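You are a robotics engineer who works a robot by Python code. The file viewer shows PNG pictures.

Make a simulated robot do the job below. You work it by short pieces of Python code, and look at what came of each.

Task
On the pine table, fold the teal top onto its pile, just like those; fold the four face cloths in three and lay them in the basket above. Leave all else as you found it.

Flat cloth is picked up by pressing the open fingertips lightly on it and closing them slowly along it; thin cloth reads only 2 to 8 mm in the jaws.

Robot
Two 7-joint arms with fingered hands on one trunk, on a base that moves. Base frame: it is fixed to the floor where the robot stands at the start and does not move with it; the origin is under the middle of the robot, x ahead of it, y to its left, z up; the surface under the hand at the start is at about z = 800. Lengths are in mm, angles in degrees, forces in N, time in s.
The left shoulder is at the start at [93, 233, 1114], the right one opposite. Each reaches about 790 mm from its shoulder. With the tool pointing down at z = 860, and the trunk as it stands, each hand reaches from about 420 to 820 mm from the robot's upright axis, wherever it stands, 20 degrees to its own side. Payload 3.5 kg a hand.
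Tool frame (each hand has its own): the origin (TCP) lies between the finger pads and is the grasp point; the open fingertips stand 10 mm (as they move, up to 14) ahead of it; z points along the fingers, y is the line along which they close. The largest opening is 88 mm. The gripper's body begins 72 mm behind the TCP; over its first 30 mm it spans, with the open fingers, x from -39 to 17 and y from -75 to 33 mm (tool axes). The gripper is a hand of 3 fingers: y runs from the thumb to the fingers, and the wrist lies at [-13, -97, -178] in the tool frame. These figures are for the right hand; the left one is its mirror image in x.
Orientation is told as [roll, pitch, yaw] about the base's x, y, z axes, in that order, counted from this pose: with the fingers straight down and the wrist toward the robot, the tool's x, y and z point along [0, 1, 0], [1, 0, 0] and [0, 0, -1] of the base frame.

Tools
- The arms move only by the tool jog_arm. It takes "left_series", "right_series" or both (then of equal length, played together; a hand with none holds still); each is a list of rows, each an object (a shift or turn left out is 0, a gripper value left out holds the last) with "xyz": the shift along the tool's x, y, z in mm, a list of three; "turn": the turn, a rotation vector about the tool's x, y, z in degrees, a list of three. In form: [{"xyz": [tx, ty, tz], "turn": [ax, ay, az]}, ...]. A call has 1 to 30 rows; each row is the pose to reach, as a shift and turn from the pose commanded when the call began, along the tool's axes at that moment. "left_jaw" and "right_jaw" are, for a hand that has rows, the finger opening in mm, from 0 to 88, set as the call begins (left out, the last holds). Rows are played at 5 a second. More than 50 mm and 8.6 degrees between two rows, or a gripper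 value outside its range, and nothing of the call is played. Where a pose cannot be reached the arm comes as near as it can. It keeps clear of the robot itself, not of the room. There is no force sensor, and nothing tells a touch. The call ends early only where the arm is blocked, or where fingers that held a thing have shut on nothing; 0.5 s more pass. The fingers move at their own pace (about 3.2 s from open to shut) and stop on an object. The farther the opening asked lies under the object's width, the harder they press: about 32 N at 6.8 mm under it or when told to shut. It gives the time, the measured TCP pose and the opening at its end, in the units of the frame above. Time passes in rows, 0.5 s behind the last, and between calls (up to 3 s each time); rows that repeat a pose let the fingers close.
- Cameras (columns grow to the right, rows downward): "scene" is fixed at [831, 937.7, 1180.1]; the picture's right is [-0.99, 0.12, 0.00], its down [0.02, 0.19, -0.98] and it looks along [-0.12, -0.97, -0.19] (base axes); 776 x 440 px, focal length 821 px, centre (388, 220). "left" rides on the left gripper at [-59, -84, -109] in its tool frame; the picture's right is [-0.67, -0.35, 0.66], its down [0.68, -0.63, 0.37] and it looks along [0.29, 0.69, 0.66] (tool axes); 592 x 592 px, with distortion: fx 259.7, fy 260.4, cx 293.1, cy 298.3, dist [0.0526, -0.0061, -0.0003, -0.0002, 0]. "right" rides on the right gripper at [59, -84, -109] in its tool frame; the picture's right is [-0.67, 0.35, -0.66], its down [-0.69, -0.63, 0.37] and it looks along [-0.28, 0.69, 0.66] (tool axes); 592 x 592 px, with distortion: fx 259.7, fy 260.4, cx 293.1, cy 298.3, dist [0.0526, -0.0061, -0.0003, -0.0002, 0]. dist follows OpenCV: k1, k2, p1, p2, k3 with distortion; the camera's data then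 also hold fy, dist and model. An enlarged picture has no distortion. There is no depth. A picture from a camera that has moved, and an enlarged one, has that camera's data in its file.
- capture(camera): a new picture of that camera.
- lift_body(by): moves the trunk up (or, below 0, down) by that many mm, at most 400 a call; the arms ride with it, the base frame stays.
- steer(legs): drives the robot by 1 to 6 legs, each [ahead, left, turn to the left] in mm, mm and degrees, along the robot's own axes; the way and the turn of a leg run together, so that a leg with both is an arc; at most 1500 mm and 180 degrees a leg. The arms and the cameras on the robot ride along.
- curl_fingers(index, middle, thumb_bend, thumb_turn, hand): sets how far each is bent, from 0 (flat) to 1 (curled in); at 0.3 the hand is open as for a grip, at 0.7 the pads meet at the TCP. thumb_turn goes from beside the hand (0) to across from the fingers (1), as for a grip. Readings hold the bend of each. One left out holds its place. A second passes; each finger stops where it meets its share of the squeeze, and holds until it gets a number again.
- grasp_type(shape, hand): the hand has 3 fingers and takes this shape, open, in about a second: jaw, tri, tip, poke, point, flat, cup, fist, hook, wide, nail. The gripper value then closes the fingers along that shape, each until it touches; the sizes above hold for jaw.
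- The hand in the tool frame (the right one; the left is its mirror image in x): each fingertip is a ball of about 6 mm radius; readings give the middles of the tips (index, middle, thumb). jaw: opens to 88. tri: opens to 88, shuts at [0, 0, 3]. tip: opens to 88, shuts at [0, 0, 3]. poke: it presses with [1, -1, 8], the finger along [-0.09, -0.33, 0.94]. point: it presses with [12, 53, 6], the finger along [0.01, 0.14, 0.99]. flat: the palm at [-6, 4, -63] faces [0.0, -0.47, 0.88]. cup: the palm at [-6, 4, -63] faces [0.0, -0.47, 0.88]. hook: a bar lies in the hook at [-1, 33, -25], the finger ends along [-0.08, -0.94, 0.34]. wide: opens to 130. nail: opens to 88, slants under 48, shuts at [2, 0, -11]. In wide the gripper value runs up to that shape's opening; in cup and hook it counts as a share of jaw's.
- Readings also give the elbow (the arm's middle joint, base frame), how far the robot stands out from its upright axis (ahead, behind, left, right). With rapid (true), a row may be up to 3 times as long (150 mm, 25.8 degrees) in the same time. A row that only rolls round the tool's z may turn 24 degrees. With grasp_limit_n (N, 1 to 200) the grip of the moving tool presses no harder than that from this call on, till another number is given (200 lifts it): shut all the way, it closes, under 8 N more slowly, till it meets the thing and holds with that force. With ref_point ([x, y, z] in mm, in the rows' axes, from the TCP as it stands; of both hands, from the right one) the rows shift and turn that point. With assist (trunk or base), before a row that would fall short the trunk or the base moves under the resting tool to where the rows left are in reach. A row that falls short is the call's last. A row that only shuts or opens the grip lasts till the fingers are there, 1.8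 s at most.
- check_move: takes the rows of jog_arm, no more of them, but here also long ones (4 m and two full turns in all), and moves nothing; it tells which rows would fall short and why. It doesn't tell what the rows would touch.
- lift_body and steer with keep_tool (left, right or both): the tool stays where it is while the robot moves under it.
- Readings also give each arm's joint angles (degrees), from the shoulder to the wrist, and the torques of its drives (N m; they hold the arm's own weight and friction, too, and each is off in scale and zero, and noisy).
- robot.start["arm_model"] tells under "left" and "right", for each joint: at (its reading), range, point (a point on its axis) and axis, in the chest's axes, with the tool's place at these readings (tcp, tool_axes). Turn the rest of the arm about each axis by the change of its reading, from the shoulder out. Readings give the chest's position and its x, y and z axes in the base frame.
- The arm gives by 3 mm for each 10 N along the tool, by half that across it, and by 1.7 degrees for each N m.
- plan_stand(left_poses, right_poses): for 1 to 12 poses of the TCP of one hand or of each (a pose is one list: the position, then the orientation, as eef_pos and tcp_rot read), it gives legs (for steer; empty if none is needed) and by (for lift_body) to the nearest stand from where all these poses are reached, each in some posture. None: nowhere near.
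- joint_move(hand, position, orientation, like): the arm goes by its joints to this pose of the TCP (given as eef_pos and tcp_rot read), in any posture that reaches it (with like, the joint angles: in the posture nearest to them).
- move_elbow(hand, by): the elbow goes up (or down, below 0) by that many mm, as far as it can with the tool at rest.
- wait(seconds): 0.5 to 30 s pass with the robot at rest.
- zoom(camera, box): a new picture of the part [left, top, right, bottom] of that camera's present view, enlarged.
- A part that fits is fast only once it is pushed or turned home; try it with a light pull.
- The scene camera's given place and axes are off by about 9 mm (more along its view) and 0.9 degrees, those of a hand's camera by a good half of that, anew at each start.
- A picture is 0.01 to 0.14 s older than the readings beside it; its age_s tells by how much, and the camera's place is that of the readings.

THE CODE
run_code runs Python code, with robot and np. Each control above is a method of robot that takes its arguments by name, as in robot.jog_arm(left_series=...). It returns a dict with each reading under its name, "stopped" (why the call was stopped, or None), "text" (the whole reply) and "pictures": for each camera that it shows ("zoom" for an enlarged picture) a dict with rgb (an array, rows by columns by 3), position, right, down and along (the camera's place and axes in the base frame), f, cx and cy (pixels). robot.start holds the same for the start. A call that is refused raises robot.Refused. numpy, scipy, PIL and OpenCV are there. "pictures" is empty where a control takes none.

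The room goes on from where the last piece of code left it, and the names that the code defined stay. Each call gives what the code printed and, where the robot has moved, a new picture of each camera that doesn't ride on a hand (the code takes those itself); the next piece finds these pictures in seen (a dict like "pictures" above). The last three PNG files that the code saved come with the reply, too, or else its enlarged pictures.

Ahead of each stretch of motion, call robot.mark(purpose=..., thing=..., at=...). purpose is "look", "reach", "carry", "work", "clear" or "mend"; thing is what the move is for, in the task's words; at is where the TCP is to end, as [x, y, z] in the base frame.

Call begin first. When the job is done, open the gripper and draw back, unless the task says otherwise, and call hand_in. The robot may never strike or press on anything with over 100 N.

Request:
begin()

```text
The code runs in /workdir/runs/start0.
clock: 0.0
left_eef_pos: [488.9, 78.6, 1119.6]
left_tcp_rot: [0.1, 0.1, -0.1]
left_grip_width: 87.6
left_shape: jaw
left_bend: [0.3, 0.3, 0.3, 0.97]
left_fingertips: [[-4.7, 48.6, 1.6], [9.3, 50.0, 3.2], [0.4, -50.2, 0.7]]
left_joint angles: [109.0, 54.9, -55.1, 112.0, 122.0, -126.7, 122.8]
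left_joint torques: [13.27, 2.61, 5.54, -1.94, -0.15, -0.21, 0.06]
left_elbow: [350.0, 362.0, 1207.0]
right_eef_pos: [431.4, -358.9, 991.1]
right_tcp_rot: [0.0, 0.0, 0.0]
right_grip_width: 87.6
right_shape: jaw
right_bend: [0.3, 0.3, 0.3, 0.97]
right_fingertips: [[4.7, 48.9, 1.7], [-9.0, 49.1, 3.0], [-0.6, -50.0, 0.4]]
right_joint angles: [7.4, 90.0, 21.8, 130.0, 102.6, -90.6, 70.4]
right_joint torques: [4.81, 8.61, 5.32, -0.45, -0.03, 0.04, 0.25]
right_elbow: [110.0, -540.0, 1100.0]
trunk travel left (down, up): [-180.0, 275.0]
robot x, y, heading: [1.0, -4.5, 0.1]
stands out: [550.0, 230.0, 430.0, 610.0]
chest position: [33.3, -1.2, 1099.9]
chest axes: [[0.9795, 0.0002, -0.2013], [0.0, 1.0, 0.001], [0.2013, -0.001, 0.9795]]
at 0 s; pictures: scene
```

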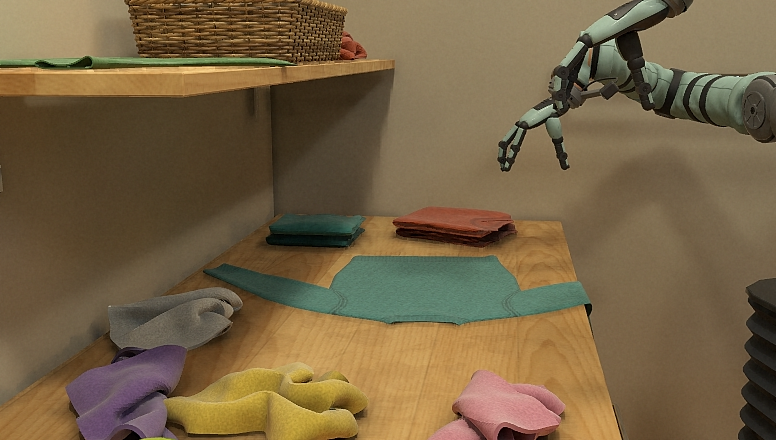

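```python
from PIL import Image
import json
print(robot.start.keys())
print(robot.start['text'] if 'text' in robot.start else '')
print(robot.start['arm_model'])
def save(p,name):
    Image.fromarray(p['rgb']).save(name)
P={}
for c in ['scene','left','right']:
    r=robot.capture(camera=c)
    p=r['pictures'][c]; P[c]=p
    print(c,{k:v for k,v in p.items() if k!='rgb'})
    save(p,c+'.png')
```

```text
dict_keys(['stopped', 'text', 'clock', 'left_eef_pos', 'left_tcp_rot', 'left_grip_width', 'left_shape', 'left_bend', 'left_fingertips', 'left_joint angles', 'left_joint torques', 'left_elbow', 'right_eef_pos', 'right_tcp_rot', 'right_grip_width', 'right_shape', 'right_bend', 'right_fingertips', 'right_joint angles', 'right_joint torques', 'right_elbow', 'trunk travel left (down, up)', 'robot x, y, heading', 'stands out', 'chest position', 'chest axes', 'pictures', 'arm_model'])
clock: 0.0
left_eef_pos: [488.9, 78.6, 1119.6]
left_tcp_rot: [0.1, 0.1, -0.1]
left_grip_width: 87.6
left_shape: jaw
left_bend: [0.3, 0.3, 0.3, 0.97]
left_fingertips: [[-4.7, 48.6, 1.6], [9.3, 50.0, 3.2], [0.4, -50.2, 0.7]]
left_joint angles: [109.0, 54.9, -55.1, 112.0, 122.0, -126.7, 122.8]
left_joint torques: [13.27, 2.61, 5.54, -1.94, -0.15, -0.21, 0.06]
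left_elbow: [350.0, 362.0, 1207.0]
right_eef_pos: [431.4, -358.9, 991.1]
right_tcp_rot: [0.0, 0.0, 0.0]
right_grip_width: 87.6
right_shape: jaw
right_bend: [0.3, 0.3, 0.3, 0.97]
right_fingertips: [[4.7, 48.9, 1.7], [-9.0, 49.1, 3.0], [-0.6, -50.0, 0.4]]
right_joint angles: [7.4, 90.0, 21.8, 130.0, 102.6, -90.6, 70.4]
right_joint torques: [4.81, 8.61, 5.32, -0.45, -0.03, 0.04, 0.25]
right_elbow: [110.0, -540.0, 1100.0]
trunk travel left (down, up): [-180.0, 275.0]
robot x, y, heading: [1.0, -4.5, 0.1]
stands out: [550.0, 230.0, 430.0, 610.0]
chest position: [33.3, -1.2, 1099.9]
chest axes: [[0.9795, 0.0002, -0.2013], [0.0, 1.0, 0.001], [0.2013, -0.001, 0.9795]]
{'left': {'at': [108.98, 54.91, -55.13, 112.02, 122.02, -126.73, 122.76], 'range': [[-66.0, 170.0], [-23.0, 147.0], [-147.0, 147.0], [2.0, 144.0], [-164.0, 164.0], [-164.0, 164.0], [-172.0, 172.0]], 'point': [[36.4, 174.2, 0.5], [55.2, 233.8, 25.7], [122.7, 279.7, 64.4], [288.4, 363.1, 168.6], [310.2, 280.1, 211.6], [307.5, 93.9, 267.3], [348.8, 93.8, 231.0]], 'axis': [[0.0007, -0.9556, -0.2945], [-0.328, -0.2785, 0.9027], [-0.7468, -0.5088, -0.4283], [0.5999, -0.2373, -0.7641], [0.0138, 0.9579, -0.2867], [-0.8558, 0.4696, -0.217], [-0.751, 0.0015, 0.6603]], 'slides': [False, False, False, False, False, False, False], 'tcp': [438.4, 80.9, 112.8], 'tool_axes': [[0.0014, 1.0, -0.0007], [0.9793, -0.0012, 0.2024], [0.2024, -0.0009, -0.9793]]}, 'right': {'at': [7.36, 89.98, 21.75, 130.04, 102.59, -90.63, 70.38], 'range': [[-66.0, 170.0], [-23.0, 147.0], [-147.0, 147.0], [2.0, 144.0], [-164.0, 164.0], [-164.0, 164.0], [-172.0, 172.0]], 'point': [[36.4, -171.9, 0.9], [38.9, -239.2, 1.1], [42.3, -329.5, 1.4], [75.5, -539.1, 16.0], [151.6, -499.4, 58.8], [277.0, -369.3, 130.5], [318.4, -369.3, 94.2]], 'axis': [[-0.0011, -0.955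, 0.2965], [-0.9914, -0.0378, -0.1254], [0.0377, -0.9993, 0.0031], [-0.4839, -0.0155, 0.875], [0.6452, 0.6692, 0.3687], [0.9137, -0.2902, 0.2845], [0.7523, -0.0008, -0.6588]], 'slides': [False, False, False, False, False, False, False], 'tcp': [408.2, -356.8, -23.8], 'tool_axes': [[-0.0002, 1.0, -0.0014], [0.9789, 0.0005, 0.2043], [0.2043, -0.0014, -0.9789]]}}
scene {'position': array([ 831. ,  937.7, 1180.1]), 'right': array([-0.9925,  0.1222,  0.    ]), 'down': array([ 0.0229,  0.1863, -0.9822]), 'along': array([-0.12  , -0.9749, -0.1877]), 'f': 821.1, 'cx': 388.0, 'cy': 220.0, 'age_s': 0.072}
left {'position': array([ 405.2,   20.4, 1229.7]), 'right': array([-0.3499, -0.6684, -0.6564]), 'down': array([-0.6293,  0.6867, -0.3639]), 'along': array([ 0.694 ,  0.2857, -0.6609]), 'f': 259.7, 'cx': 293.1, 'cy': 298.3, 'fy': 260.4, 'dist': array([ 0.0526, -0.0061, -0.0003, -0.0002,  0.    ]), 'model': 'radial', 'age_s': 0.091}
right {'position': array([ 346.6, -299.8, 1100.3]), 'right': array([ 0.3486, -0.6705,  0.655 ]), 'down': array([-0.6286, -0.6856, -0.3672]), 'along': array([ 0.6953, -0.2837, -0.6605]), 'f': 259.7, 'cx': 293.1, 'cy': 298.3, 'fy': 260.4, 'dist': array([ 0.0526, -0.0061, -0.0003, -0.0002,  0.    ]), 'model': 'radial', 'age_s': 0.087}
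at 0 s; pictures: scene.png, left.png, right.png
```

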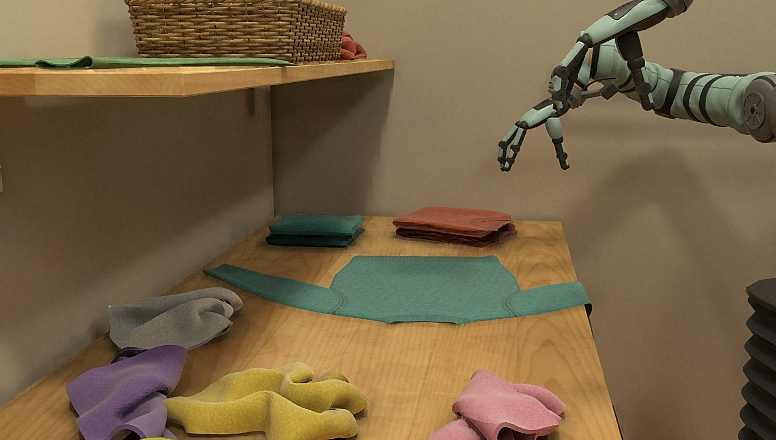

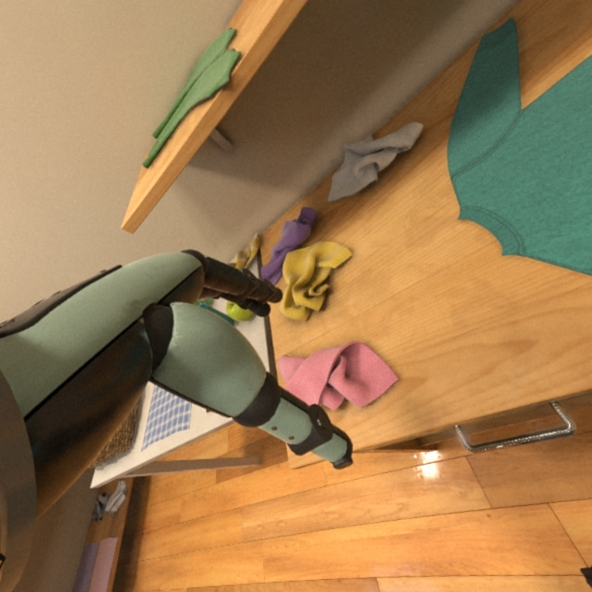

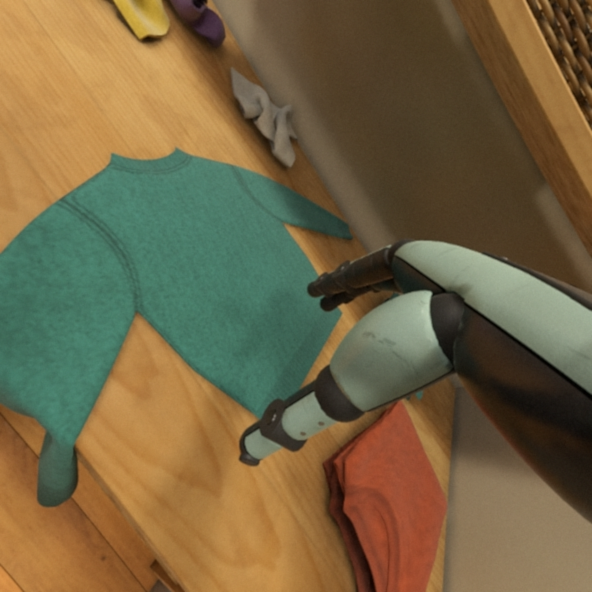

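```python
import cv2
def proj(p,X):
    X=np.asarray(X,float)
    d=X-np.asarray(p['position'])
    x=d@np.asarray(p['right']); y=d@np.asarray(p['down']); z=d@np.asarray(p['along'])
    z=np.where(z<1,1e-3,z)
    x=x/z;y=y/z
    if 'dist' in p and p['dist'] is not None:
        k1,k2,p1,p2,k3=p['dist']
        r2=x*x+y*y
        bad=r2>4.5
        s=1+k1*r2+k2*r2*r2+k3*r2**3
        x,y=x*s+2*p1*x*y+p2*(r2+2*x*x),y*s+p1*(r2+2*y*y)+2*p2*x*y
        x=np.where(bad,1e3,x)
    return np.stack([p['cx']+p['f']*x,p['cy']+p.get('fy',p['f'])*y],-1)
def ray(p,u,v):
    x=(u-p['cx'])/p['f'];y=(v-p['cy'])/p.get('fy',p['f'])
    if 'dist' in p and p['dist'] is not None:
        K=np.array([[p['f'],0,p['cx']],[0,p['fy'],p['cy']],[0,0,1.]])
        x,y=cv2.undistortPoints(np.array([[[u,v]]],float),K,np.array(p['dist']))[0,0]
    d=x*np.asarray(p['right'])+y*np.asarray(p['down'])+np.asarray(p['along'])
    return d/np.linalg.norm(d)
def onz(p,u,v,z):
    d=ray(p,u,v);o=np.asarray(p['position'])
    return o+d*(z-o[2])/d[2]
def tri(*obs):
    A=np.zeros((3,3));b=np.zeros(3);R=[]
    for p,u,v in obs:
        d=ray(p,u,v);M=np.eye(3)-np.outer(d,d);A+=M;b+=M@p['position'];R.append((M,p['position']))
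    X=np.linalg.solve(A,b)
    return X.round(1),[round(float(np.linalg.norm(M@(X-o))),1) for M,o in R]
def ortho(p,z,xr,yr,s=1.0,name=None,grid=50):
    # picture: up = +x, left = +y
    xs=np.arange(xr[1],xr[0],-1/s);ys=np.arange(yr[1],yr[0],-1/s)
    X,Y=np.meshgrid(xs,ys,indexing='ij')
    uv=proj(p,np.stack([X,Y,np.full_like(X,z)],-1)).astype(np.float32)
    im=cv2.remap(p['rgb'],uv[...,0],uv[...,1],cv2.INTER_CUBIC)
    if grid:
        ov=im.copy()
        for x in range(int(np.ceil(xr[0]/grid)*grid),int(xr[1])+1,grid):
            r=int((xr[1]-x)*s);cv2.line(ov,(0,r),(im.shape[1],r),(255,255,255),1)
        for y in range(int(np.ceil(yr[0]/grid)*grid),int(yr[1])+1,grid):
            c=int((yr[1]-y)*s);cv2.line(ov,(c,0),(c,im.shape[0]),(255,255,255),1)
        im=cv2.addWeighted(im,0.75,ov,0.25,0)
        for x in range(int(np.ceil(xr[0]/grid)*grid),int(xr[1])+1,grid):
            r=int((xr[1]-x)*s);cv2.putText(im,str(x),(2,r-2),0,0.4,(255,255,255),1)
        for y in range(int(np.ceil(yr[0]/grid)*grid),int(yr[1])+1,grid):
            c=int((yr[1]-y)*s);cv2.putText(im,str(y),(c+2,12),0,0.4,(255,255,255),1)
    if name: Image.fromarray(im).save(name)
    return im
def zoom(c,box,name=None):
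    r=robot.zoom(camera=c,box=box);p=r['pictures']['zoom']
    if name: save(p,name)
    return p
Z1=zoom('scene',[255,185,385,265],'z1.png')
Z2=zoom('scene',[385,185,525,265],'z2.png')
Z3=zoom('scene',[0,0,400,120],'z3.png')
print({k:v for k,v in Z1.items() if k!='rgb'},Z1['rgb'].shape)
```

```text
{'position': array([ 831. ,  937.7, 1180.1]), 'right': array([-0.9925,  0.1222,  0.    ]), 'down': array([ 0.0229,  0.1863, -0.9822]), 'along': array([-0.12  , -0.9749, -0.1877]), 'f': 4515.8, 'cx': 762.0, 'cy': 192.5, 'age_s': 0.072} (440, 776, 3)
at 0 s; pictures: z1.png, z2.png, z3.png
```

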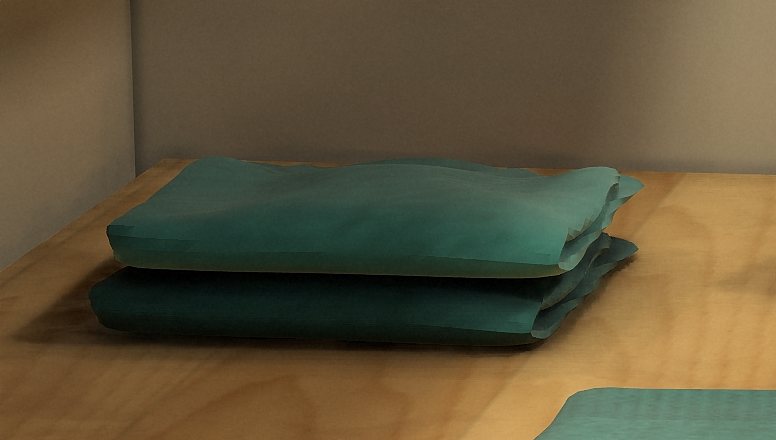

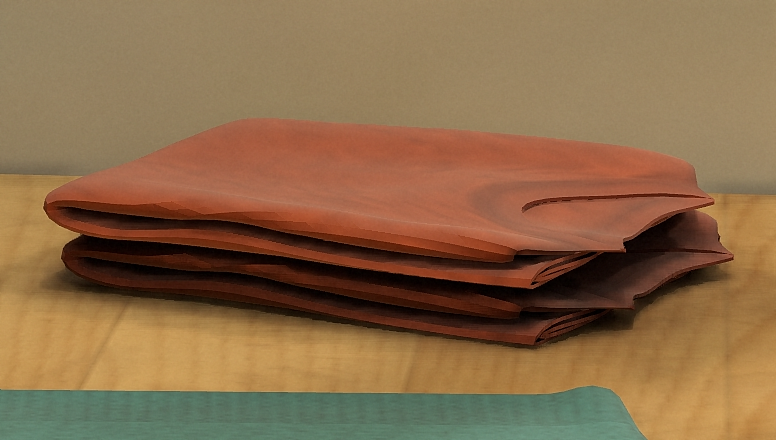

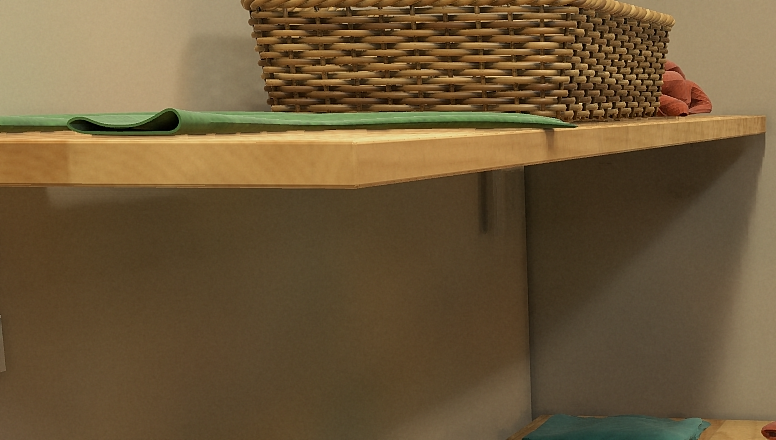

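```python
ortho(P['scene'],800,(350,1100),(-900,500),0.9,'o1.png')
ortho(P['left'],800,(350,1100),(-600,800),0.9,'o2.png')
ortho(P['right'],800,(350,1100),(-900,500),0.9,'o3.png')
```

```text
at 0 s; pictures: o1.png, o2.png, o3.png
```

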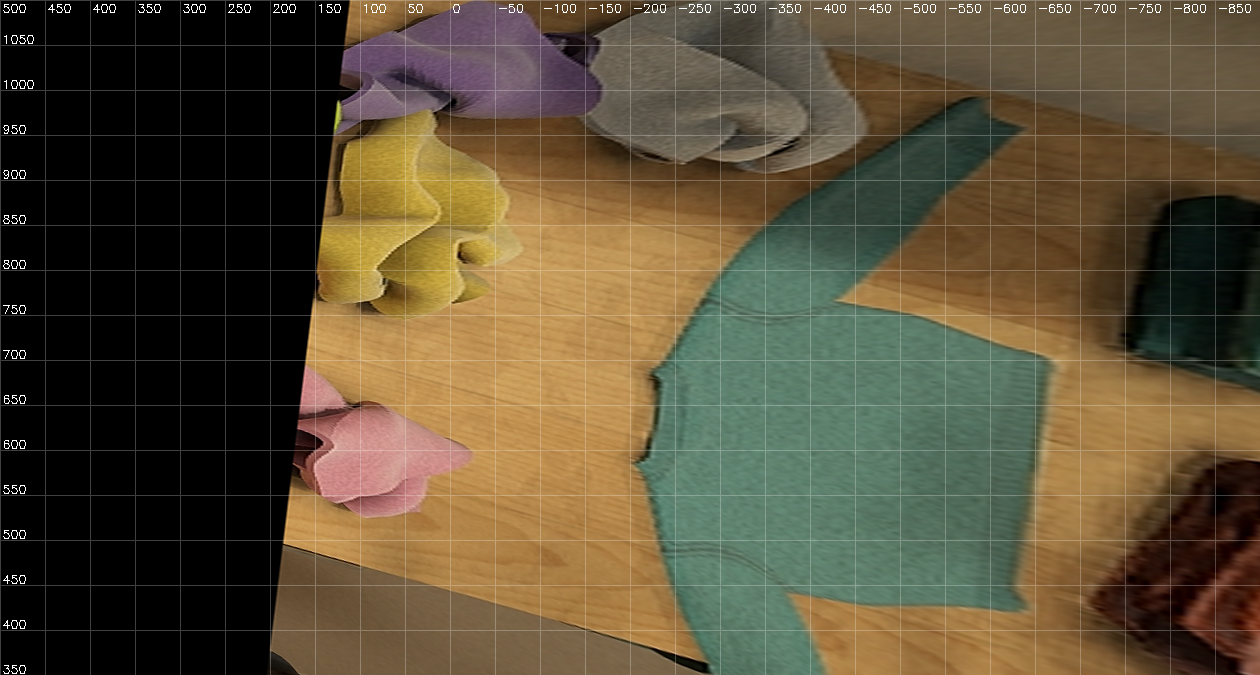

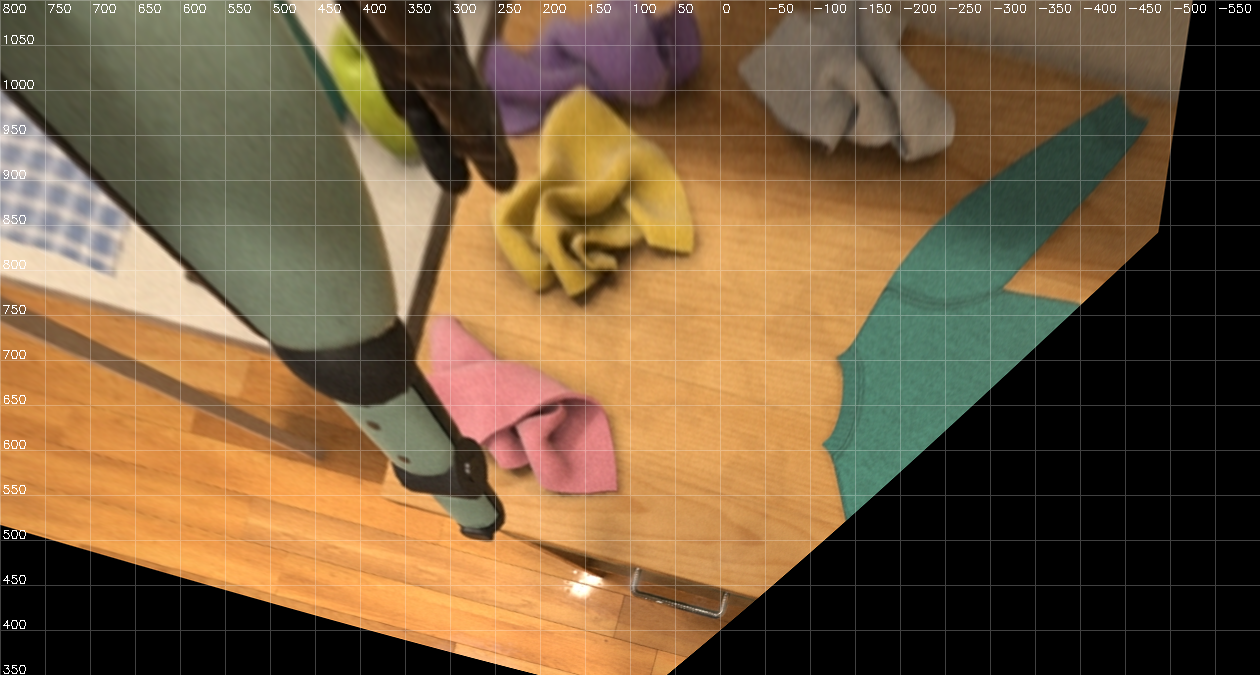

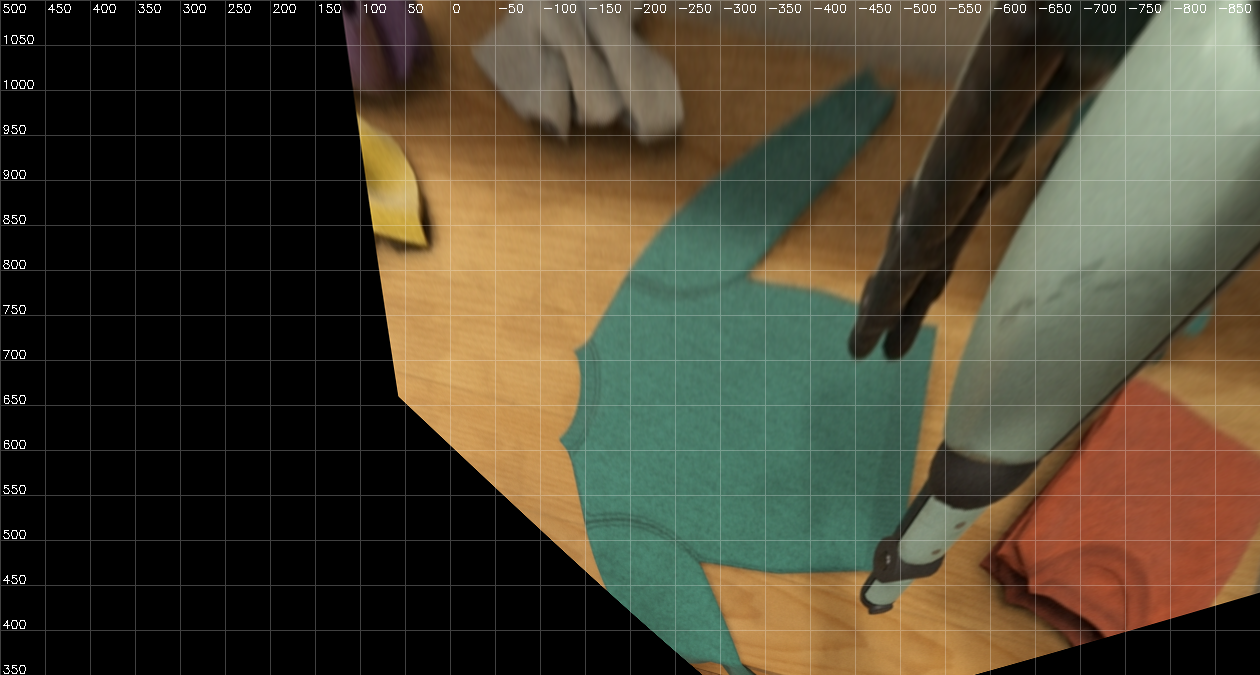

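```python
ZL=zoom('left',[392,0,592,290],'z1.png')
ZR=zoom('right',[80,100,380,400],'z2.png')
ZS=zoom('scene',[190,200,610,340],'z3.png')
for z in (ZL,ZR,ZS): print({k:v for k,v in z.items() if k!='rgb'},z['rgb'].shape)
```

```text
{'position': array([ 405.2,   20.4, 1229.7]), 'right': array([-0.3499, -0.6684, -0.6564]), 'down': array([-0.6293,  0.6867, -0.3639]), 'along': array([ 0.694 ,  0.2857, -0.6609]), 'f': 562.8, 'cx': -25.4, 'cy': 608.7, 'age_s': 0.091} (592, 592, 3)
{'position': array([ 346.6, -299.8, 1100.3]), 'right': array([ 0.3486, -0.6705,  0.655 ]), 'down': array([-0.6286, -0.6856, -0.3672]), 'along': array([ 0.6953, -0.2837, -0.6605]), 'f': 525.4, 'cx': 417.4, 'cy': 388.6, 'age_s': 0.087} (592, 592, 3)
{'position': array([ 831. ,  937.7, 1180.1]), 'right': array([-0.9925,  0.1222,  0.    ]), 'down': array([ 0.0229,  0.1863, -0.9822]), 'along': array([-0.12  , -0.9749, -0.1877]), 'f': 1517.0, 'cx': 365.8, 'cy': 127.6, 'age_s': 0.072} (440, 776, 3)
at 0 s; pictures: z1.png, z2.png, z3.png
```

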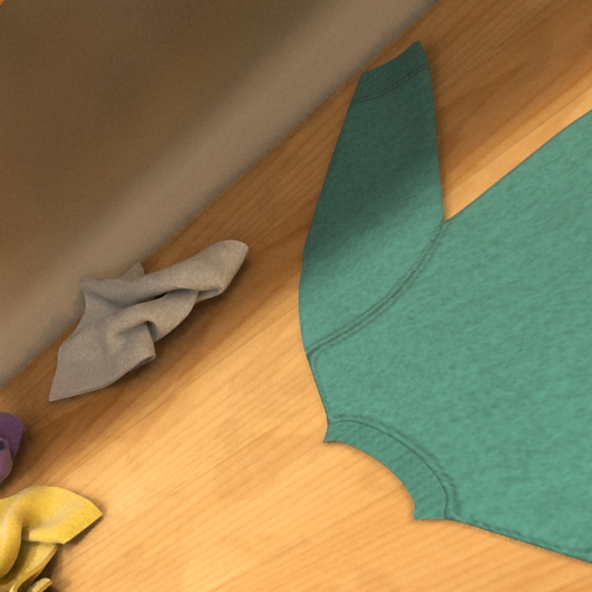

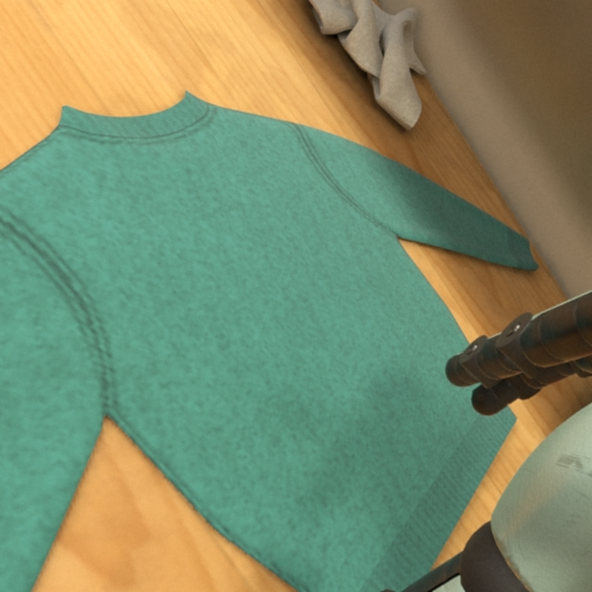

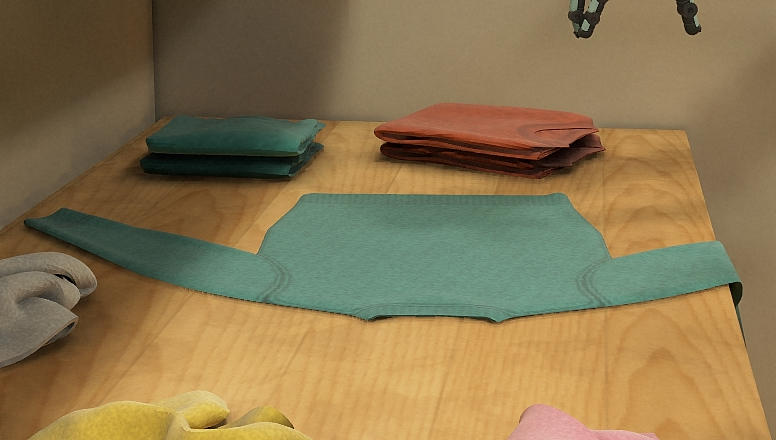

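```python
from scipy.spatial.transform import Rotation as Rot
R0=np.array([[0,1,0],[1,0,0],[0,0,-1.]]).T
def Rof(rpy): return Rot.from_euler('xyz',rpy,degrees=True).as_matrix()@R0
def rpyof(R): return Rot.from_matrix(R@R0.T).as_euler('xyz',degrees=True)
S=robot.start
ZF=zoom('scene',[480,60,680,180],'z1.png')
for h in ('left','right'):
    R=Rof(S[h+'_tcp_rot']);T=np.array(S[h+'_eef_pos'])
    for t in S[h+'_fingertips']:
        X=T+R@np.array(t);print(h,X.round(1),proj(ZF,X).round(1))
pts={'cf':((324,441),(187,91),(367,320)),'cn':((415,519),(63,106),(499,321)),'af':((444,221),(398,238),(257,254)),'co':((361,75),(529,241),(24,221)),'ci':((418,41),(538,268),(63,208))}
for k,(a,b,c) in pts.items():
    print(k,tri((ZL,*a),(ZR,*b)),tri((ZL,*a),(ZR,*b),(ZS,*c)))
```

```text
left [ 537.5   73.8 1117.9] [312.9 225.8]
left [ 538.9   87.8 1116.3] [323.7 234.7]
left [ 438.7   79.1 1119. ] [640.1 220.6]
right [ 480.3 -354.2  989.4] [112.2 448.5]
right [ 480.5 -367.9  988.1] [103.7 447. ]
right [ 381.4 -359.5  990.7] [323.6 440.1]
cf (array([ 712.2, -134.2,  793.7]), [4.8, 4.8]) (array([ 696. , -136.5,  816.9]), [12.7, 9.3, 10.1])
cn (array([ 612.7, -117.2,  793.3]), [3.9, 3.9]) (array([ 599.9, -120.5,  817.9]), [12.5, 10.0, 9.6])
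af (array([ 797.7, -329.5,  789.5]), [7.3, 7.3]) (array([ 769.9, -319.7,  818.7]), [16.3, 10.8, 10.9])
co (array([1015.5, -461. ,  794.9]), [10.0, 10.0]) (array([ 977.5, -444.1,  822.1]), [18.0, 11.1, 11.6])
ci (array([ 976.8, -488.4,  799.4]), [9.3, 9.3]) (array([ 943.1, -470.8,  825.9]), [17.5, 10.3, 12.6])
at 0 s; pictures: z1.png
```

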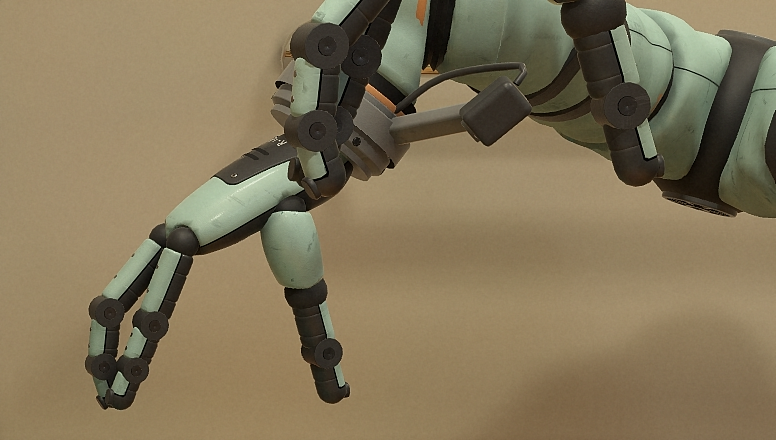

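```python
ZLf=zoom('left',[200,260,420,480],'z1.png')
ZRf=zoom('right',[190,260,410,480],'z2.png')
for h,Z in (('left',ZLf),('right',ZRf)):
    R=Rof(S[h+'_tcp_rot']);T=np.array(S[h+'_eef_pos'])
    for t in S[h+'_fingertips']:
        X=T+R@np.array(t);print(h,X.round(1),proj(Z,X).round(1), 6*Z['f']/np.linalg.norm(X-Z['position']))
```

```text
left [ 537.5   73.8 1117.9] [217.5  83.9] 23.38098770839366
left [ 538.9   87.8 1116.3] [185.3 119.8] 22.562973812748584
left [ 438.7   79.1 1119. ] [386.6 478.2] 32.67231666364146
right [ 480.3 -354.2  989.4] [318.2  83.6] 23.264669536082625
right [ 480.5 -367.9  988.1] [348.9 121.1] 22.58578952066455
right [ 381.4 -359.5  990.7] [155.6 475.7] 32.684557372322395
at 0 s; pictures: z1.png, z2.png
```

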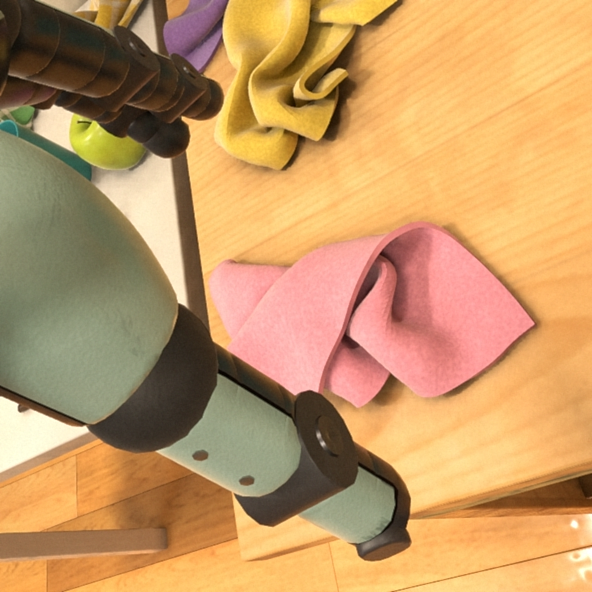

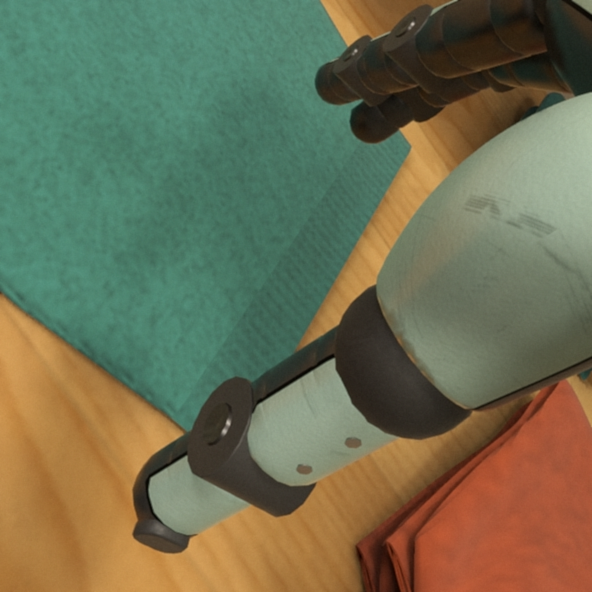

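```python
from scipy.optimize import least_squares
COR={'scene':np.zeros(6),'left':np.zeros(6),'right':np.zeros(6)}
def fix(p,cam=None,c=None):
    cam=cam or p['cam']
    c=COR[cam] if c is None else c
    raw=p.get('raw',p)
    A=np.stack([raw['right'],raw['down'],raw['along']],1)
    q=dict(raw);q['raw']=raw;q['cam']=cam
    q['position']=np.asarray(raw['position'])+A@c[:3]
    B=A@Rot.from_rotvec(np.radians(c[3:])).as_matrix()
    q['right'],q['down'],q['along']=B.T
    return q
for p,c in ((ZL,'left'),(ZLf,'left'),(ZR,'right'),(ZRf,'right'),(ZS,'scene'),(ZF,'scene'),(Z1,'scene'),(Z2,'scene'),(Z3,'scene')): p['cam']=c
for c in P: P[c]['cam']=c
def tips(S,h):
    R=Rof(S[h+'_tcp_rot']);T=np.array(S[h+'_eef_pos'])
    return [T+R@np.array(t) for t in S[h+'_fingertips']]
tl,tr=tips(S,'left'),tips(S,'right')
KN=[(ZF,tl[2],(637,165),4),(ZF,tl[1],(325,177),4),(ZF,tr[2],(331,388),3),(ZF,tr[0],(121,395),3),
    (ZLf,tl[0],(201,99),4),(ZLf,tl[1],(169,135),4),(ZRf,tr[0],(337,82),4),(ZRf,tr[1],(372,120),4)]
FE=[]  # (list of obs, ontable flag)
for k,(a,b,c) in pts.items(): FE.append(([(ZL,*a),(ZR,*b),(ZS,*c)],True))
FE.append(([(ZR,105,416),(ZS,612,258)],True))
FE.append(([(ZR,516,419),(ZS,302,194)],True))
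ZT=[803.]
def bundle(verbose=True):
    X0=[tri(*[(fix(o[0]),o[1],o[2]) for o in ob])[0] for ob,_ in FE]
    x0=np.concatenate([COR['scene'],COR['left'],COR['right'],ZT,np.ravel(X0)])
    def res(x):
        C={'scene':x[:6],'left':x[6:12],'right':x[12:18]};zt=x[18];X=x[19:].reshape(-1,3)
        r=[x[:3]/np.array([5,5,9]),x[3:6]/0.6,x[6:9]/3,x[9:12]/0.35,x[12:15]/3,x[15:18]/0.35,[(zt-803)/ZSIG]]
        for p,Y,uv,s in KN: r.append((proj(fix(p,c=C[p['cam']]),Y)-uv)/s)
        for (ob,t),Y in zip(FE,X):
            for p,u,v in ob: r.append((proj(fix(p,c=C[p['cam']]),Y)-(u,v))/1.5)
            if t: r.append([(Y[2]-zt)/1.5])
        return np.concatenate(r)
    o=least_squares(res,x0);x=o.x
    COR['scene'],COR['left'],COR['right']=x[:6],x[6:12],x[12:18];ZT[0]=x[18]
    if verbose:
        print({k:v.round(2) for k,v in COR.items()},ZT,'cost',o.cost,len(o.fun));print(x[19:].reshape(-1,3).round(1))
        print('sd zt',np.sqrt(np.linalg.inv(o.jac.T@o.jac)[18,18]))
    return o
ZSIG=10
o=bundle();print(o.fun.round(1))
ortho(fix(P['scene']),ZT[0],(250,1200),(-1000,400),0.9,'o1.png')
ortho(fix(P['left']),ZT[0],(250,1200),(-1000,400),0.9,'o2.png')
ortho(fix(P['right']),ZT[0],(250,1200),(-1000,400),0.9,'o3.png')
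```

```text
{'scene': array([  2.98,   5.  , -13.21,  -0.86,  -0.33,  -0.2 ]), 'left': array([ 2.83, -2.91, -2.44,  0.35,  0.5 ,  0.03]), 'right': array([-2.88, -0.51,  3.16, -0.21, -0.69,  0.03])} [np.float64(802.7484099850608)] cost 15.847076274802925 80
[[ 699.9 -138.6  801.8]
 [ 602.4 -122.2  802.6]
 [ 776.2 -325.4  801.8]
 [ 988.5 -453.8  803. ]
 [ 954.6 -483.1  805.3]
 [ 470.2 -274.6  802.4]
 [ 720.4 -528.3  802.4]]
sd zt 1.701662694540275
[ 0.6  1.  -1.5 -1.4 -0.5 -0.3  0.9 -1.  -0.8  1.   1.4  0.1 -1.  -0.2
  1.1 -0.6 -2.   0.1 -0.   0.4  0.2 -0.1  0.4 -0.3 -0.3 -0.4 -0.1 -0.
  0.2  0.1 -0.1  0.5  0.1 -0.5  0.2 -0.5 -0.1  0.3  0.   0.6 -0.3 -0.7
  0.1 -0.4 -0.4 -0.1 -0.3  0.  -0.1  0.6 -0.4 -0.9 -0.7 -0.6 -0.5 -0.6
  0.2  0.  -0.7  0.2 -0.3 -0.4  0.2 -0.1  0.4 -0.   1.2 -0.3  0.8  1.7
  0.5 -0.3  1.1  0.2 -0.2  0.3 -0.2  0.2  0.1 -0.2]
at 0 s; pictures: o1.png, o2.png, o3.png
```

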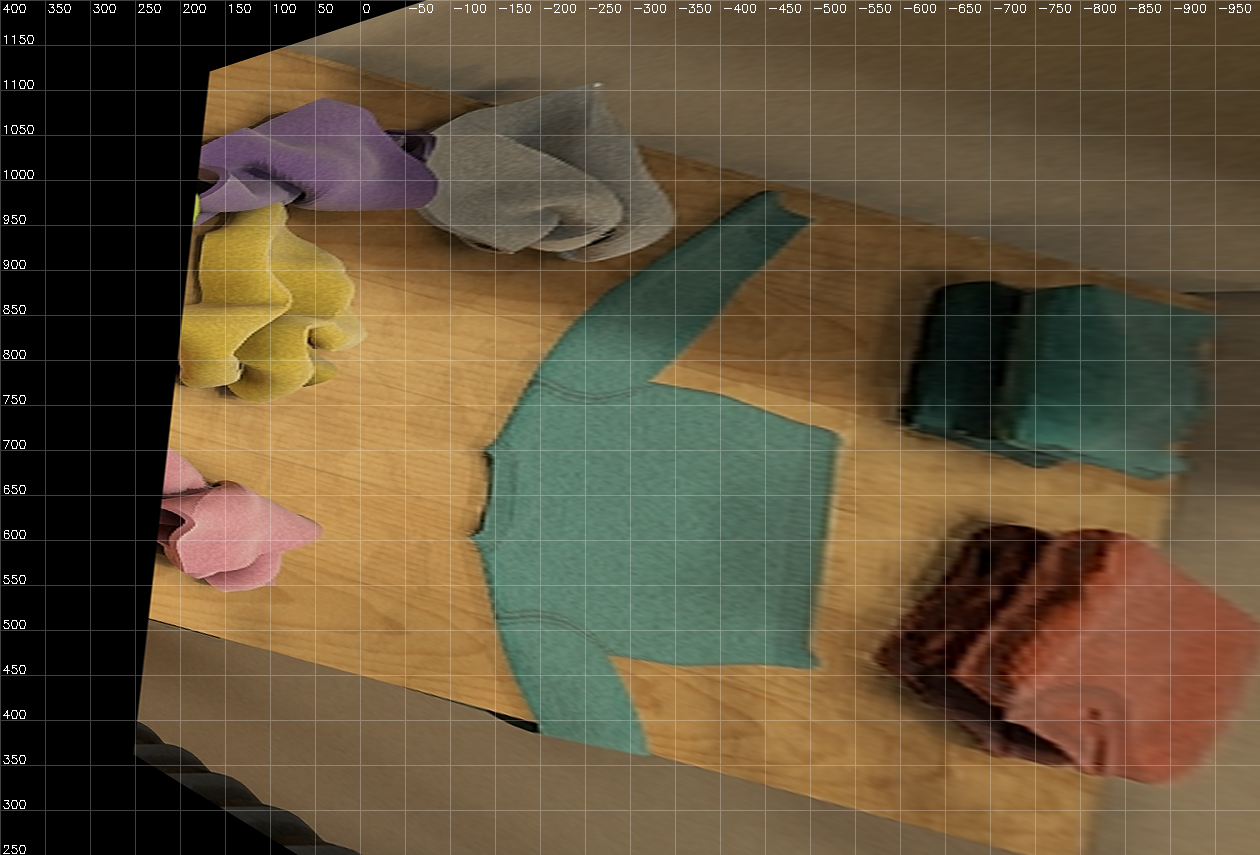

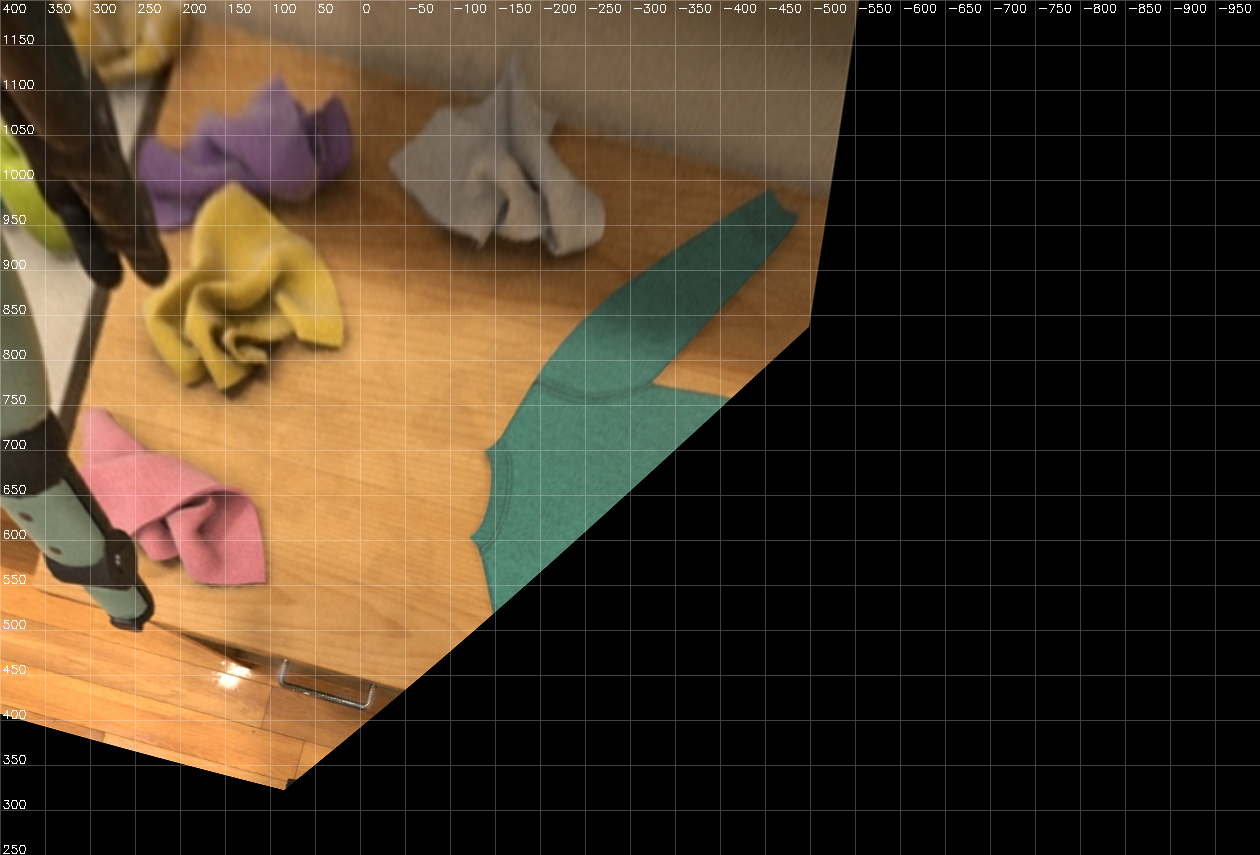

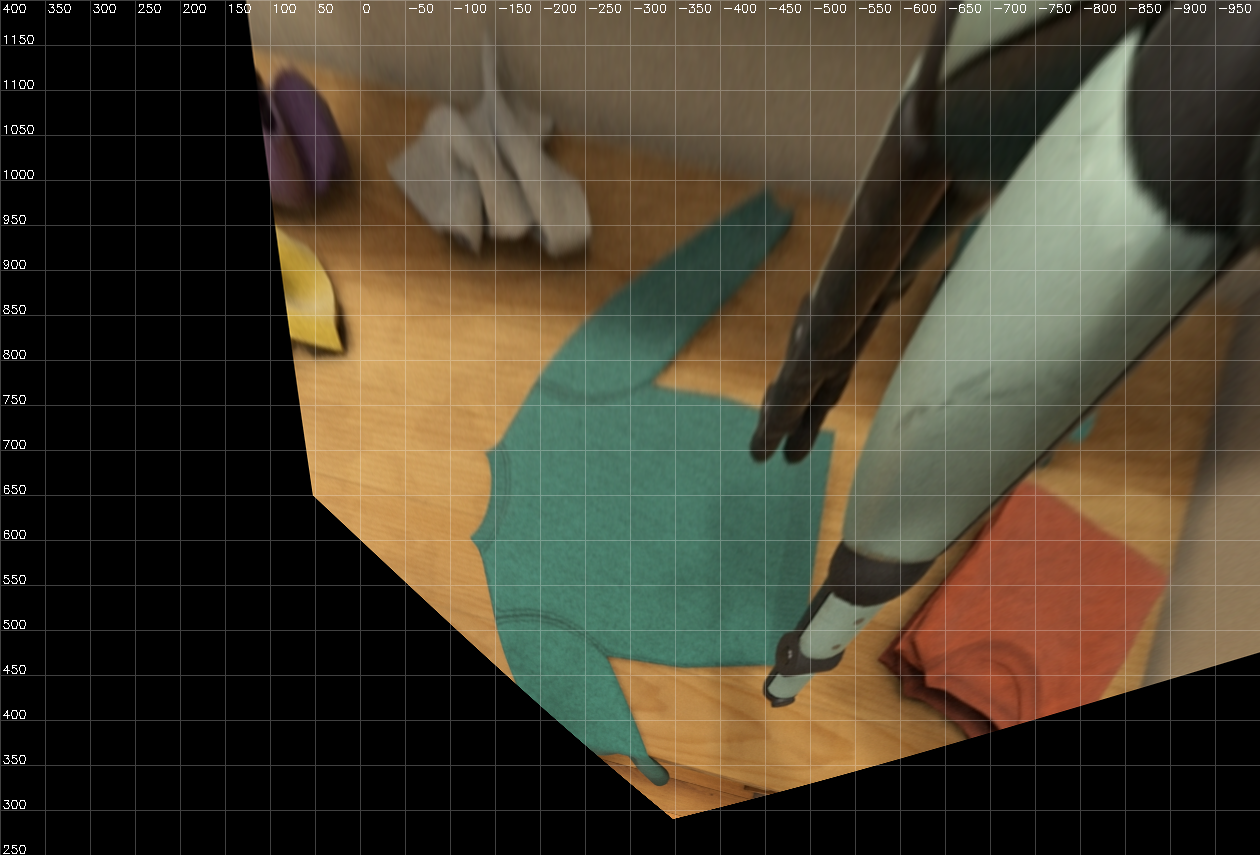

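```python
def zoom(c,box,name=None,gamma=1.0,up=1):
    r=robot.zoom(camera=c,box=box);p=r['pictures']['zoom'];p['cam']=c
    if name:
        im=(255*(p['rgb']/255.)**gamma).astype(np.uint8)
        if up!=1: im=cv2.resize(im,None,fx=up,fy=up,interpolation=cv2.INTER_CUBIC)
        Image.fromarray(im).save(name)
    return p
a=zoom('scene',[258,195,378,263],'z1.png',0.6,2)
b=zoom('right',[380,250,480,350],'z2.png',0.6,1)
c=zoom('right',[300,370,520,590],'z3.png',0.7,1.5)
```

```text
at 0 s; pictures: z1.png, z2.png, z3.png
```

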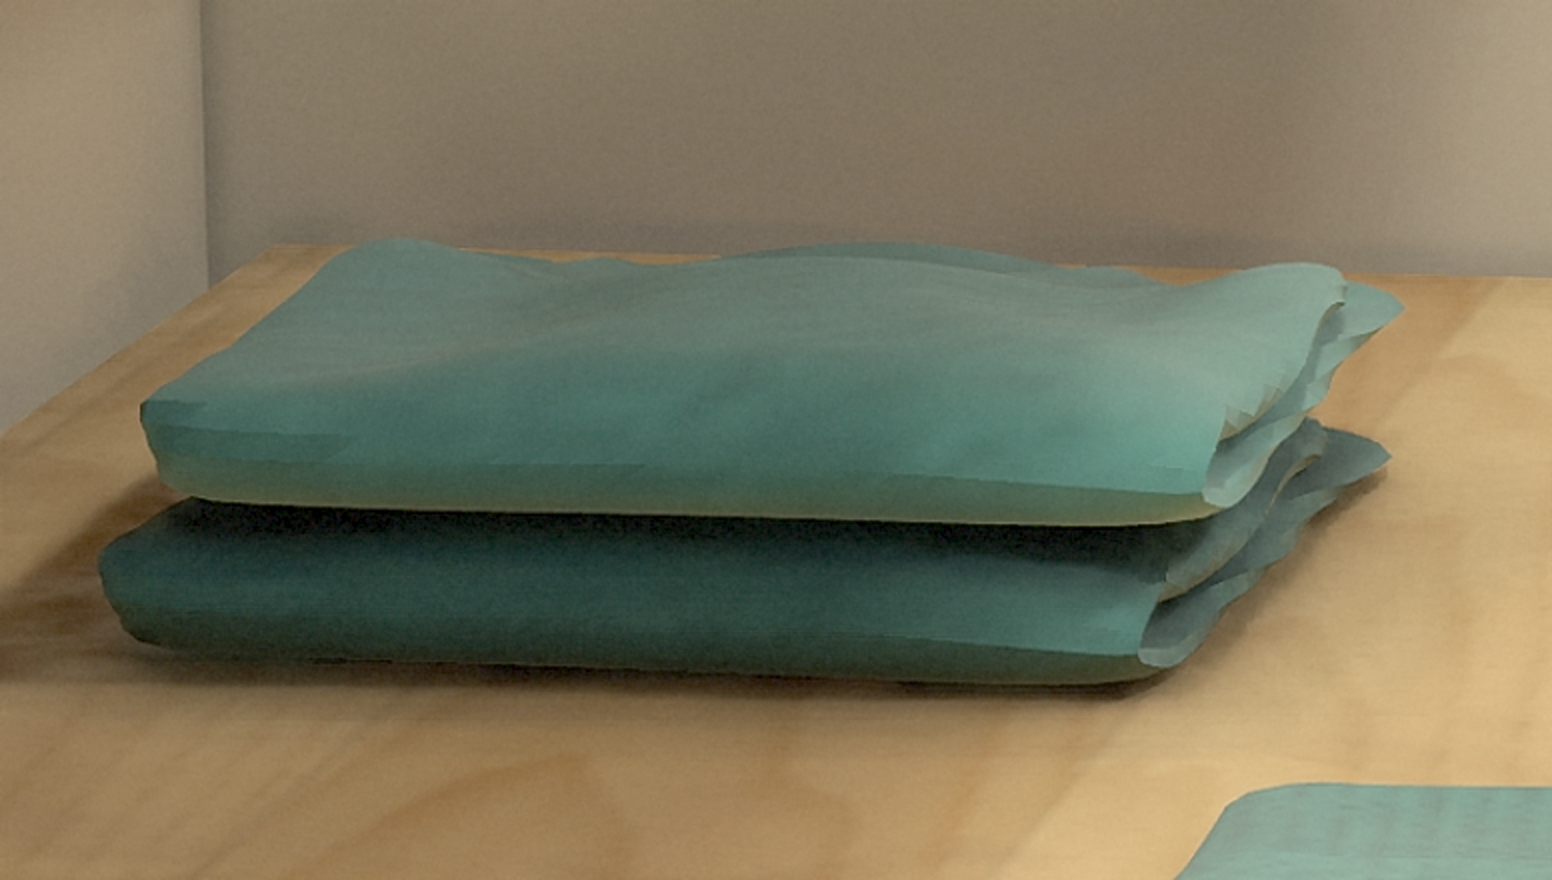

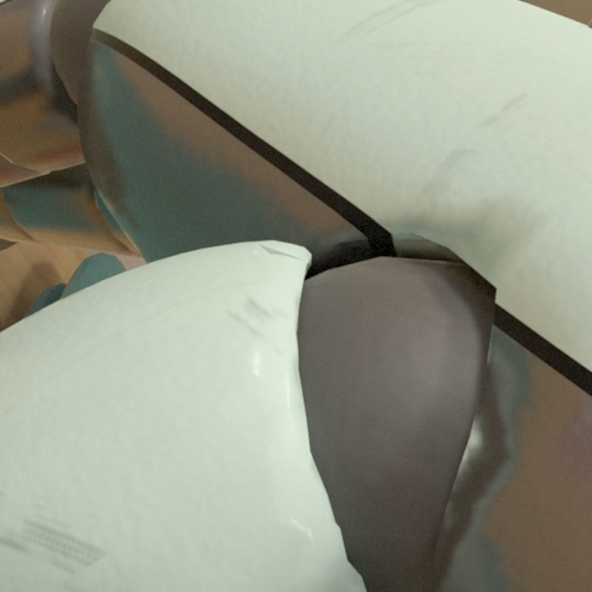

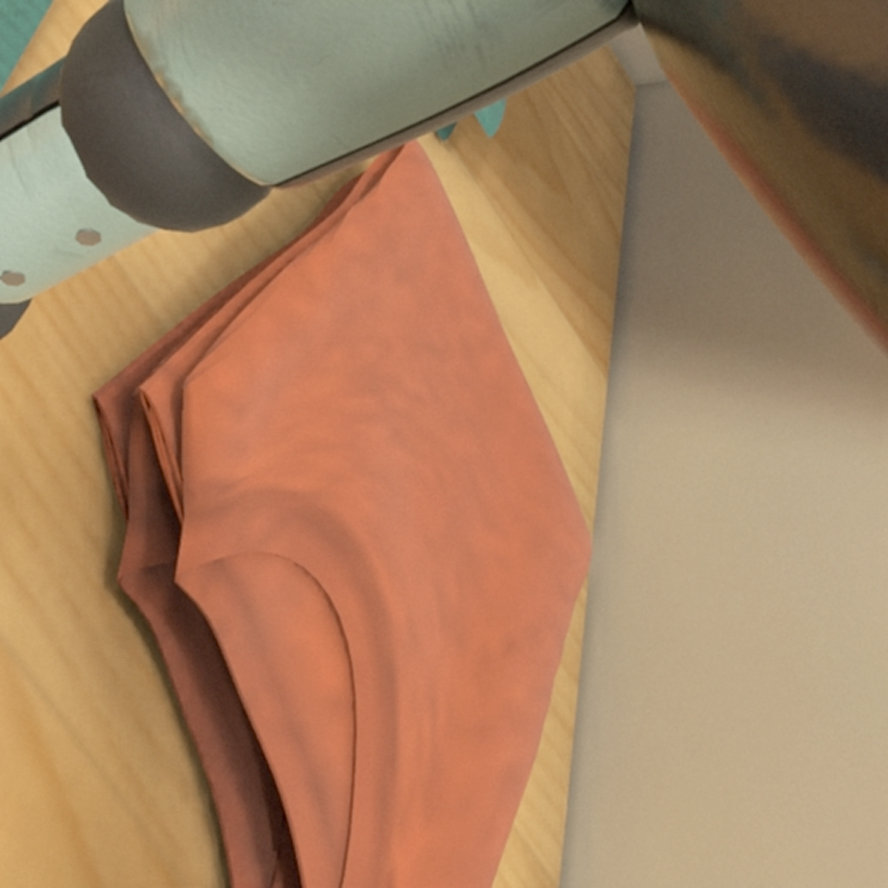

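```python
ANG=-14.4
ca,sa=np.cos(np.radians(ANG)),np.sin(np.radians(ANG))
RT=np.array([[ca,-sa,0],[sa,ca,0],[0,0,1.]])  # table frame (u,v,z) -> base
def T(X): return (np.asarray(X,float)@RT).round(1)
def B(U): return np.asarray(U,float)@RT.T
fa=fix(a)
for n,uv,z in (('pile left near',(1170/2,665/2),803),('pile left far',(130/2,635/2),805),('pile right near',(1390/2,455/2),808),('top left near',(1220/2,500/2),832),('top right near',(1400/2,305/2),838),('top right far',(390/2,240/2),850),('table corner',(270/2,246/2),800)):
    print(n,T(onz(fa,*uv,z)))
fs,fl,fr=fix(P['scene']),fix(P['left']),fix(P['right'])
print('shelf corner top',[ (T(x),e) for x,e in [tri((fix(Z3),352,141),(fl,122,227))]])
print('shelf corner bot',[ (T(x),e) for x,e in [tri((fix(Z3),356,189),(fl,133,233))]])
for uv in ((561,221),(590,320),(620,439)): print('front edge',T(onz(fs,*uv,800)))
for uv in ((0,407),(273,217)): print('back edge',T(onz(fs,*uv,800)))
for uv in ((290,467),(590,391),(270,330),(262,232)): print('left cam',T(onz(fl,*uv,800)))
zoom('left',[240,110,440,330],'z1.png',1,1.6)
zoom('left',[60,0,330,270],'z2.png',1,1.4)
zoom('right',[430,0,592,280],'z3.png',1,1.4);
```

```text
pile left near [ 852.3 -404.4  803. ]
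pile left far [1010.2 -392.6  805. ]
pile right near [ 839.6 -532.4  808. ]
top left near [ 841.9 -390.1  832. ]
top right near [ 833.9 -507.8  838. ]
top right far [ 990.7 -477.2  850. ]
table corner [1075.5 -713.5  800. ]
shelf corner top [(array([ 823.6,  481.9, 1160.2]), [0.8, 0.8])]
shelf corner bot [(array([ 823. ,  482.4, 1141.3]), [1.6, 1.6])]
front edge [ 423.2 -728.1  800. ]
front edge [430.7 -23.2 800. ]
front edge [439.4 349.2 800. ]
back edge [1091.9  365.9  800. ]
back edge [1079.5 -677.1  800. ]
left cam [442.4 489.9 800. ]
left cam [430.8  62.2 800. ]
left cam [735.3 491.1 800. ]
left cam [1105.   463.1  800. ]
at 0 s; pictures: z1.png, z2.png, z3.png
```

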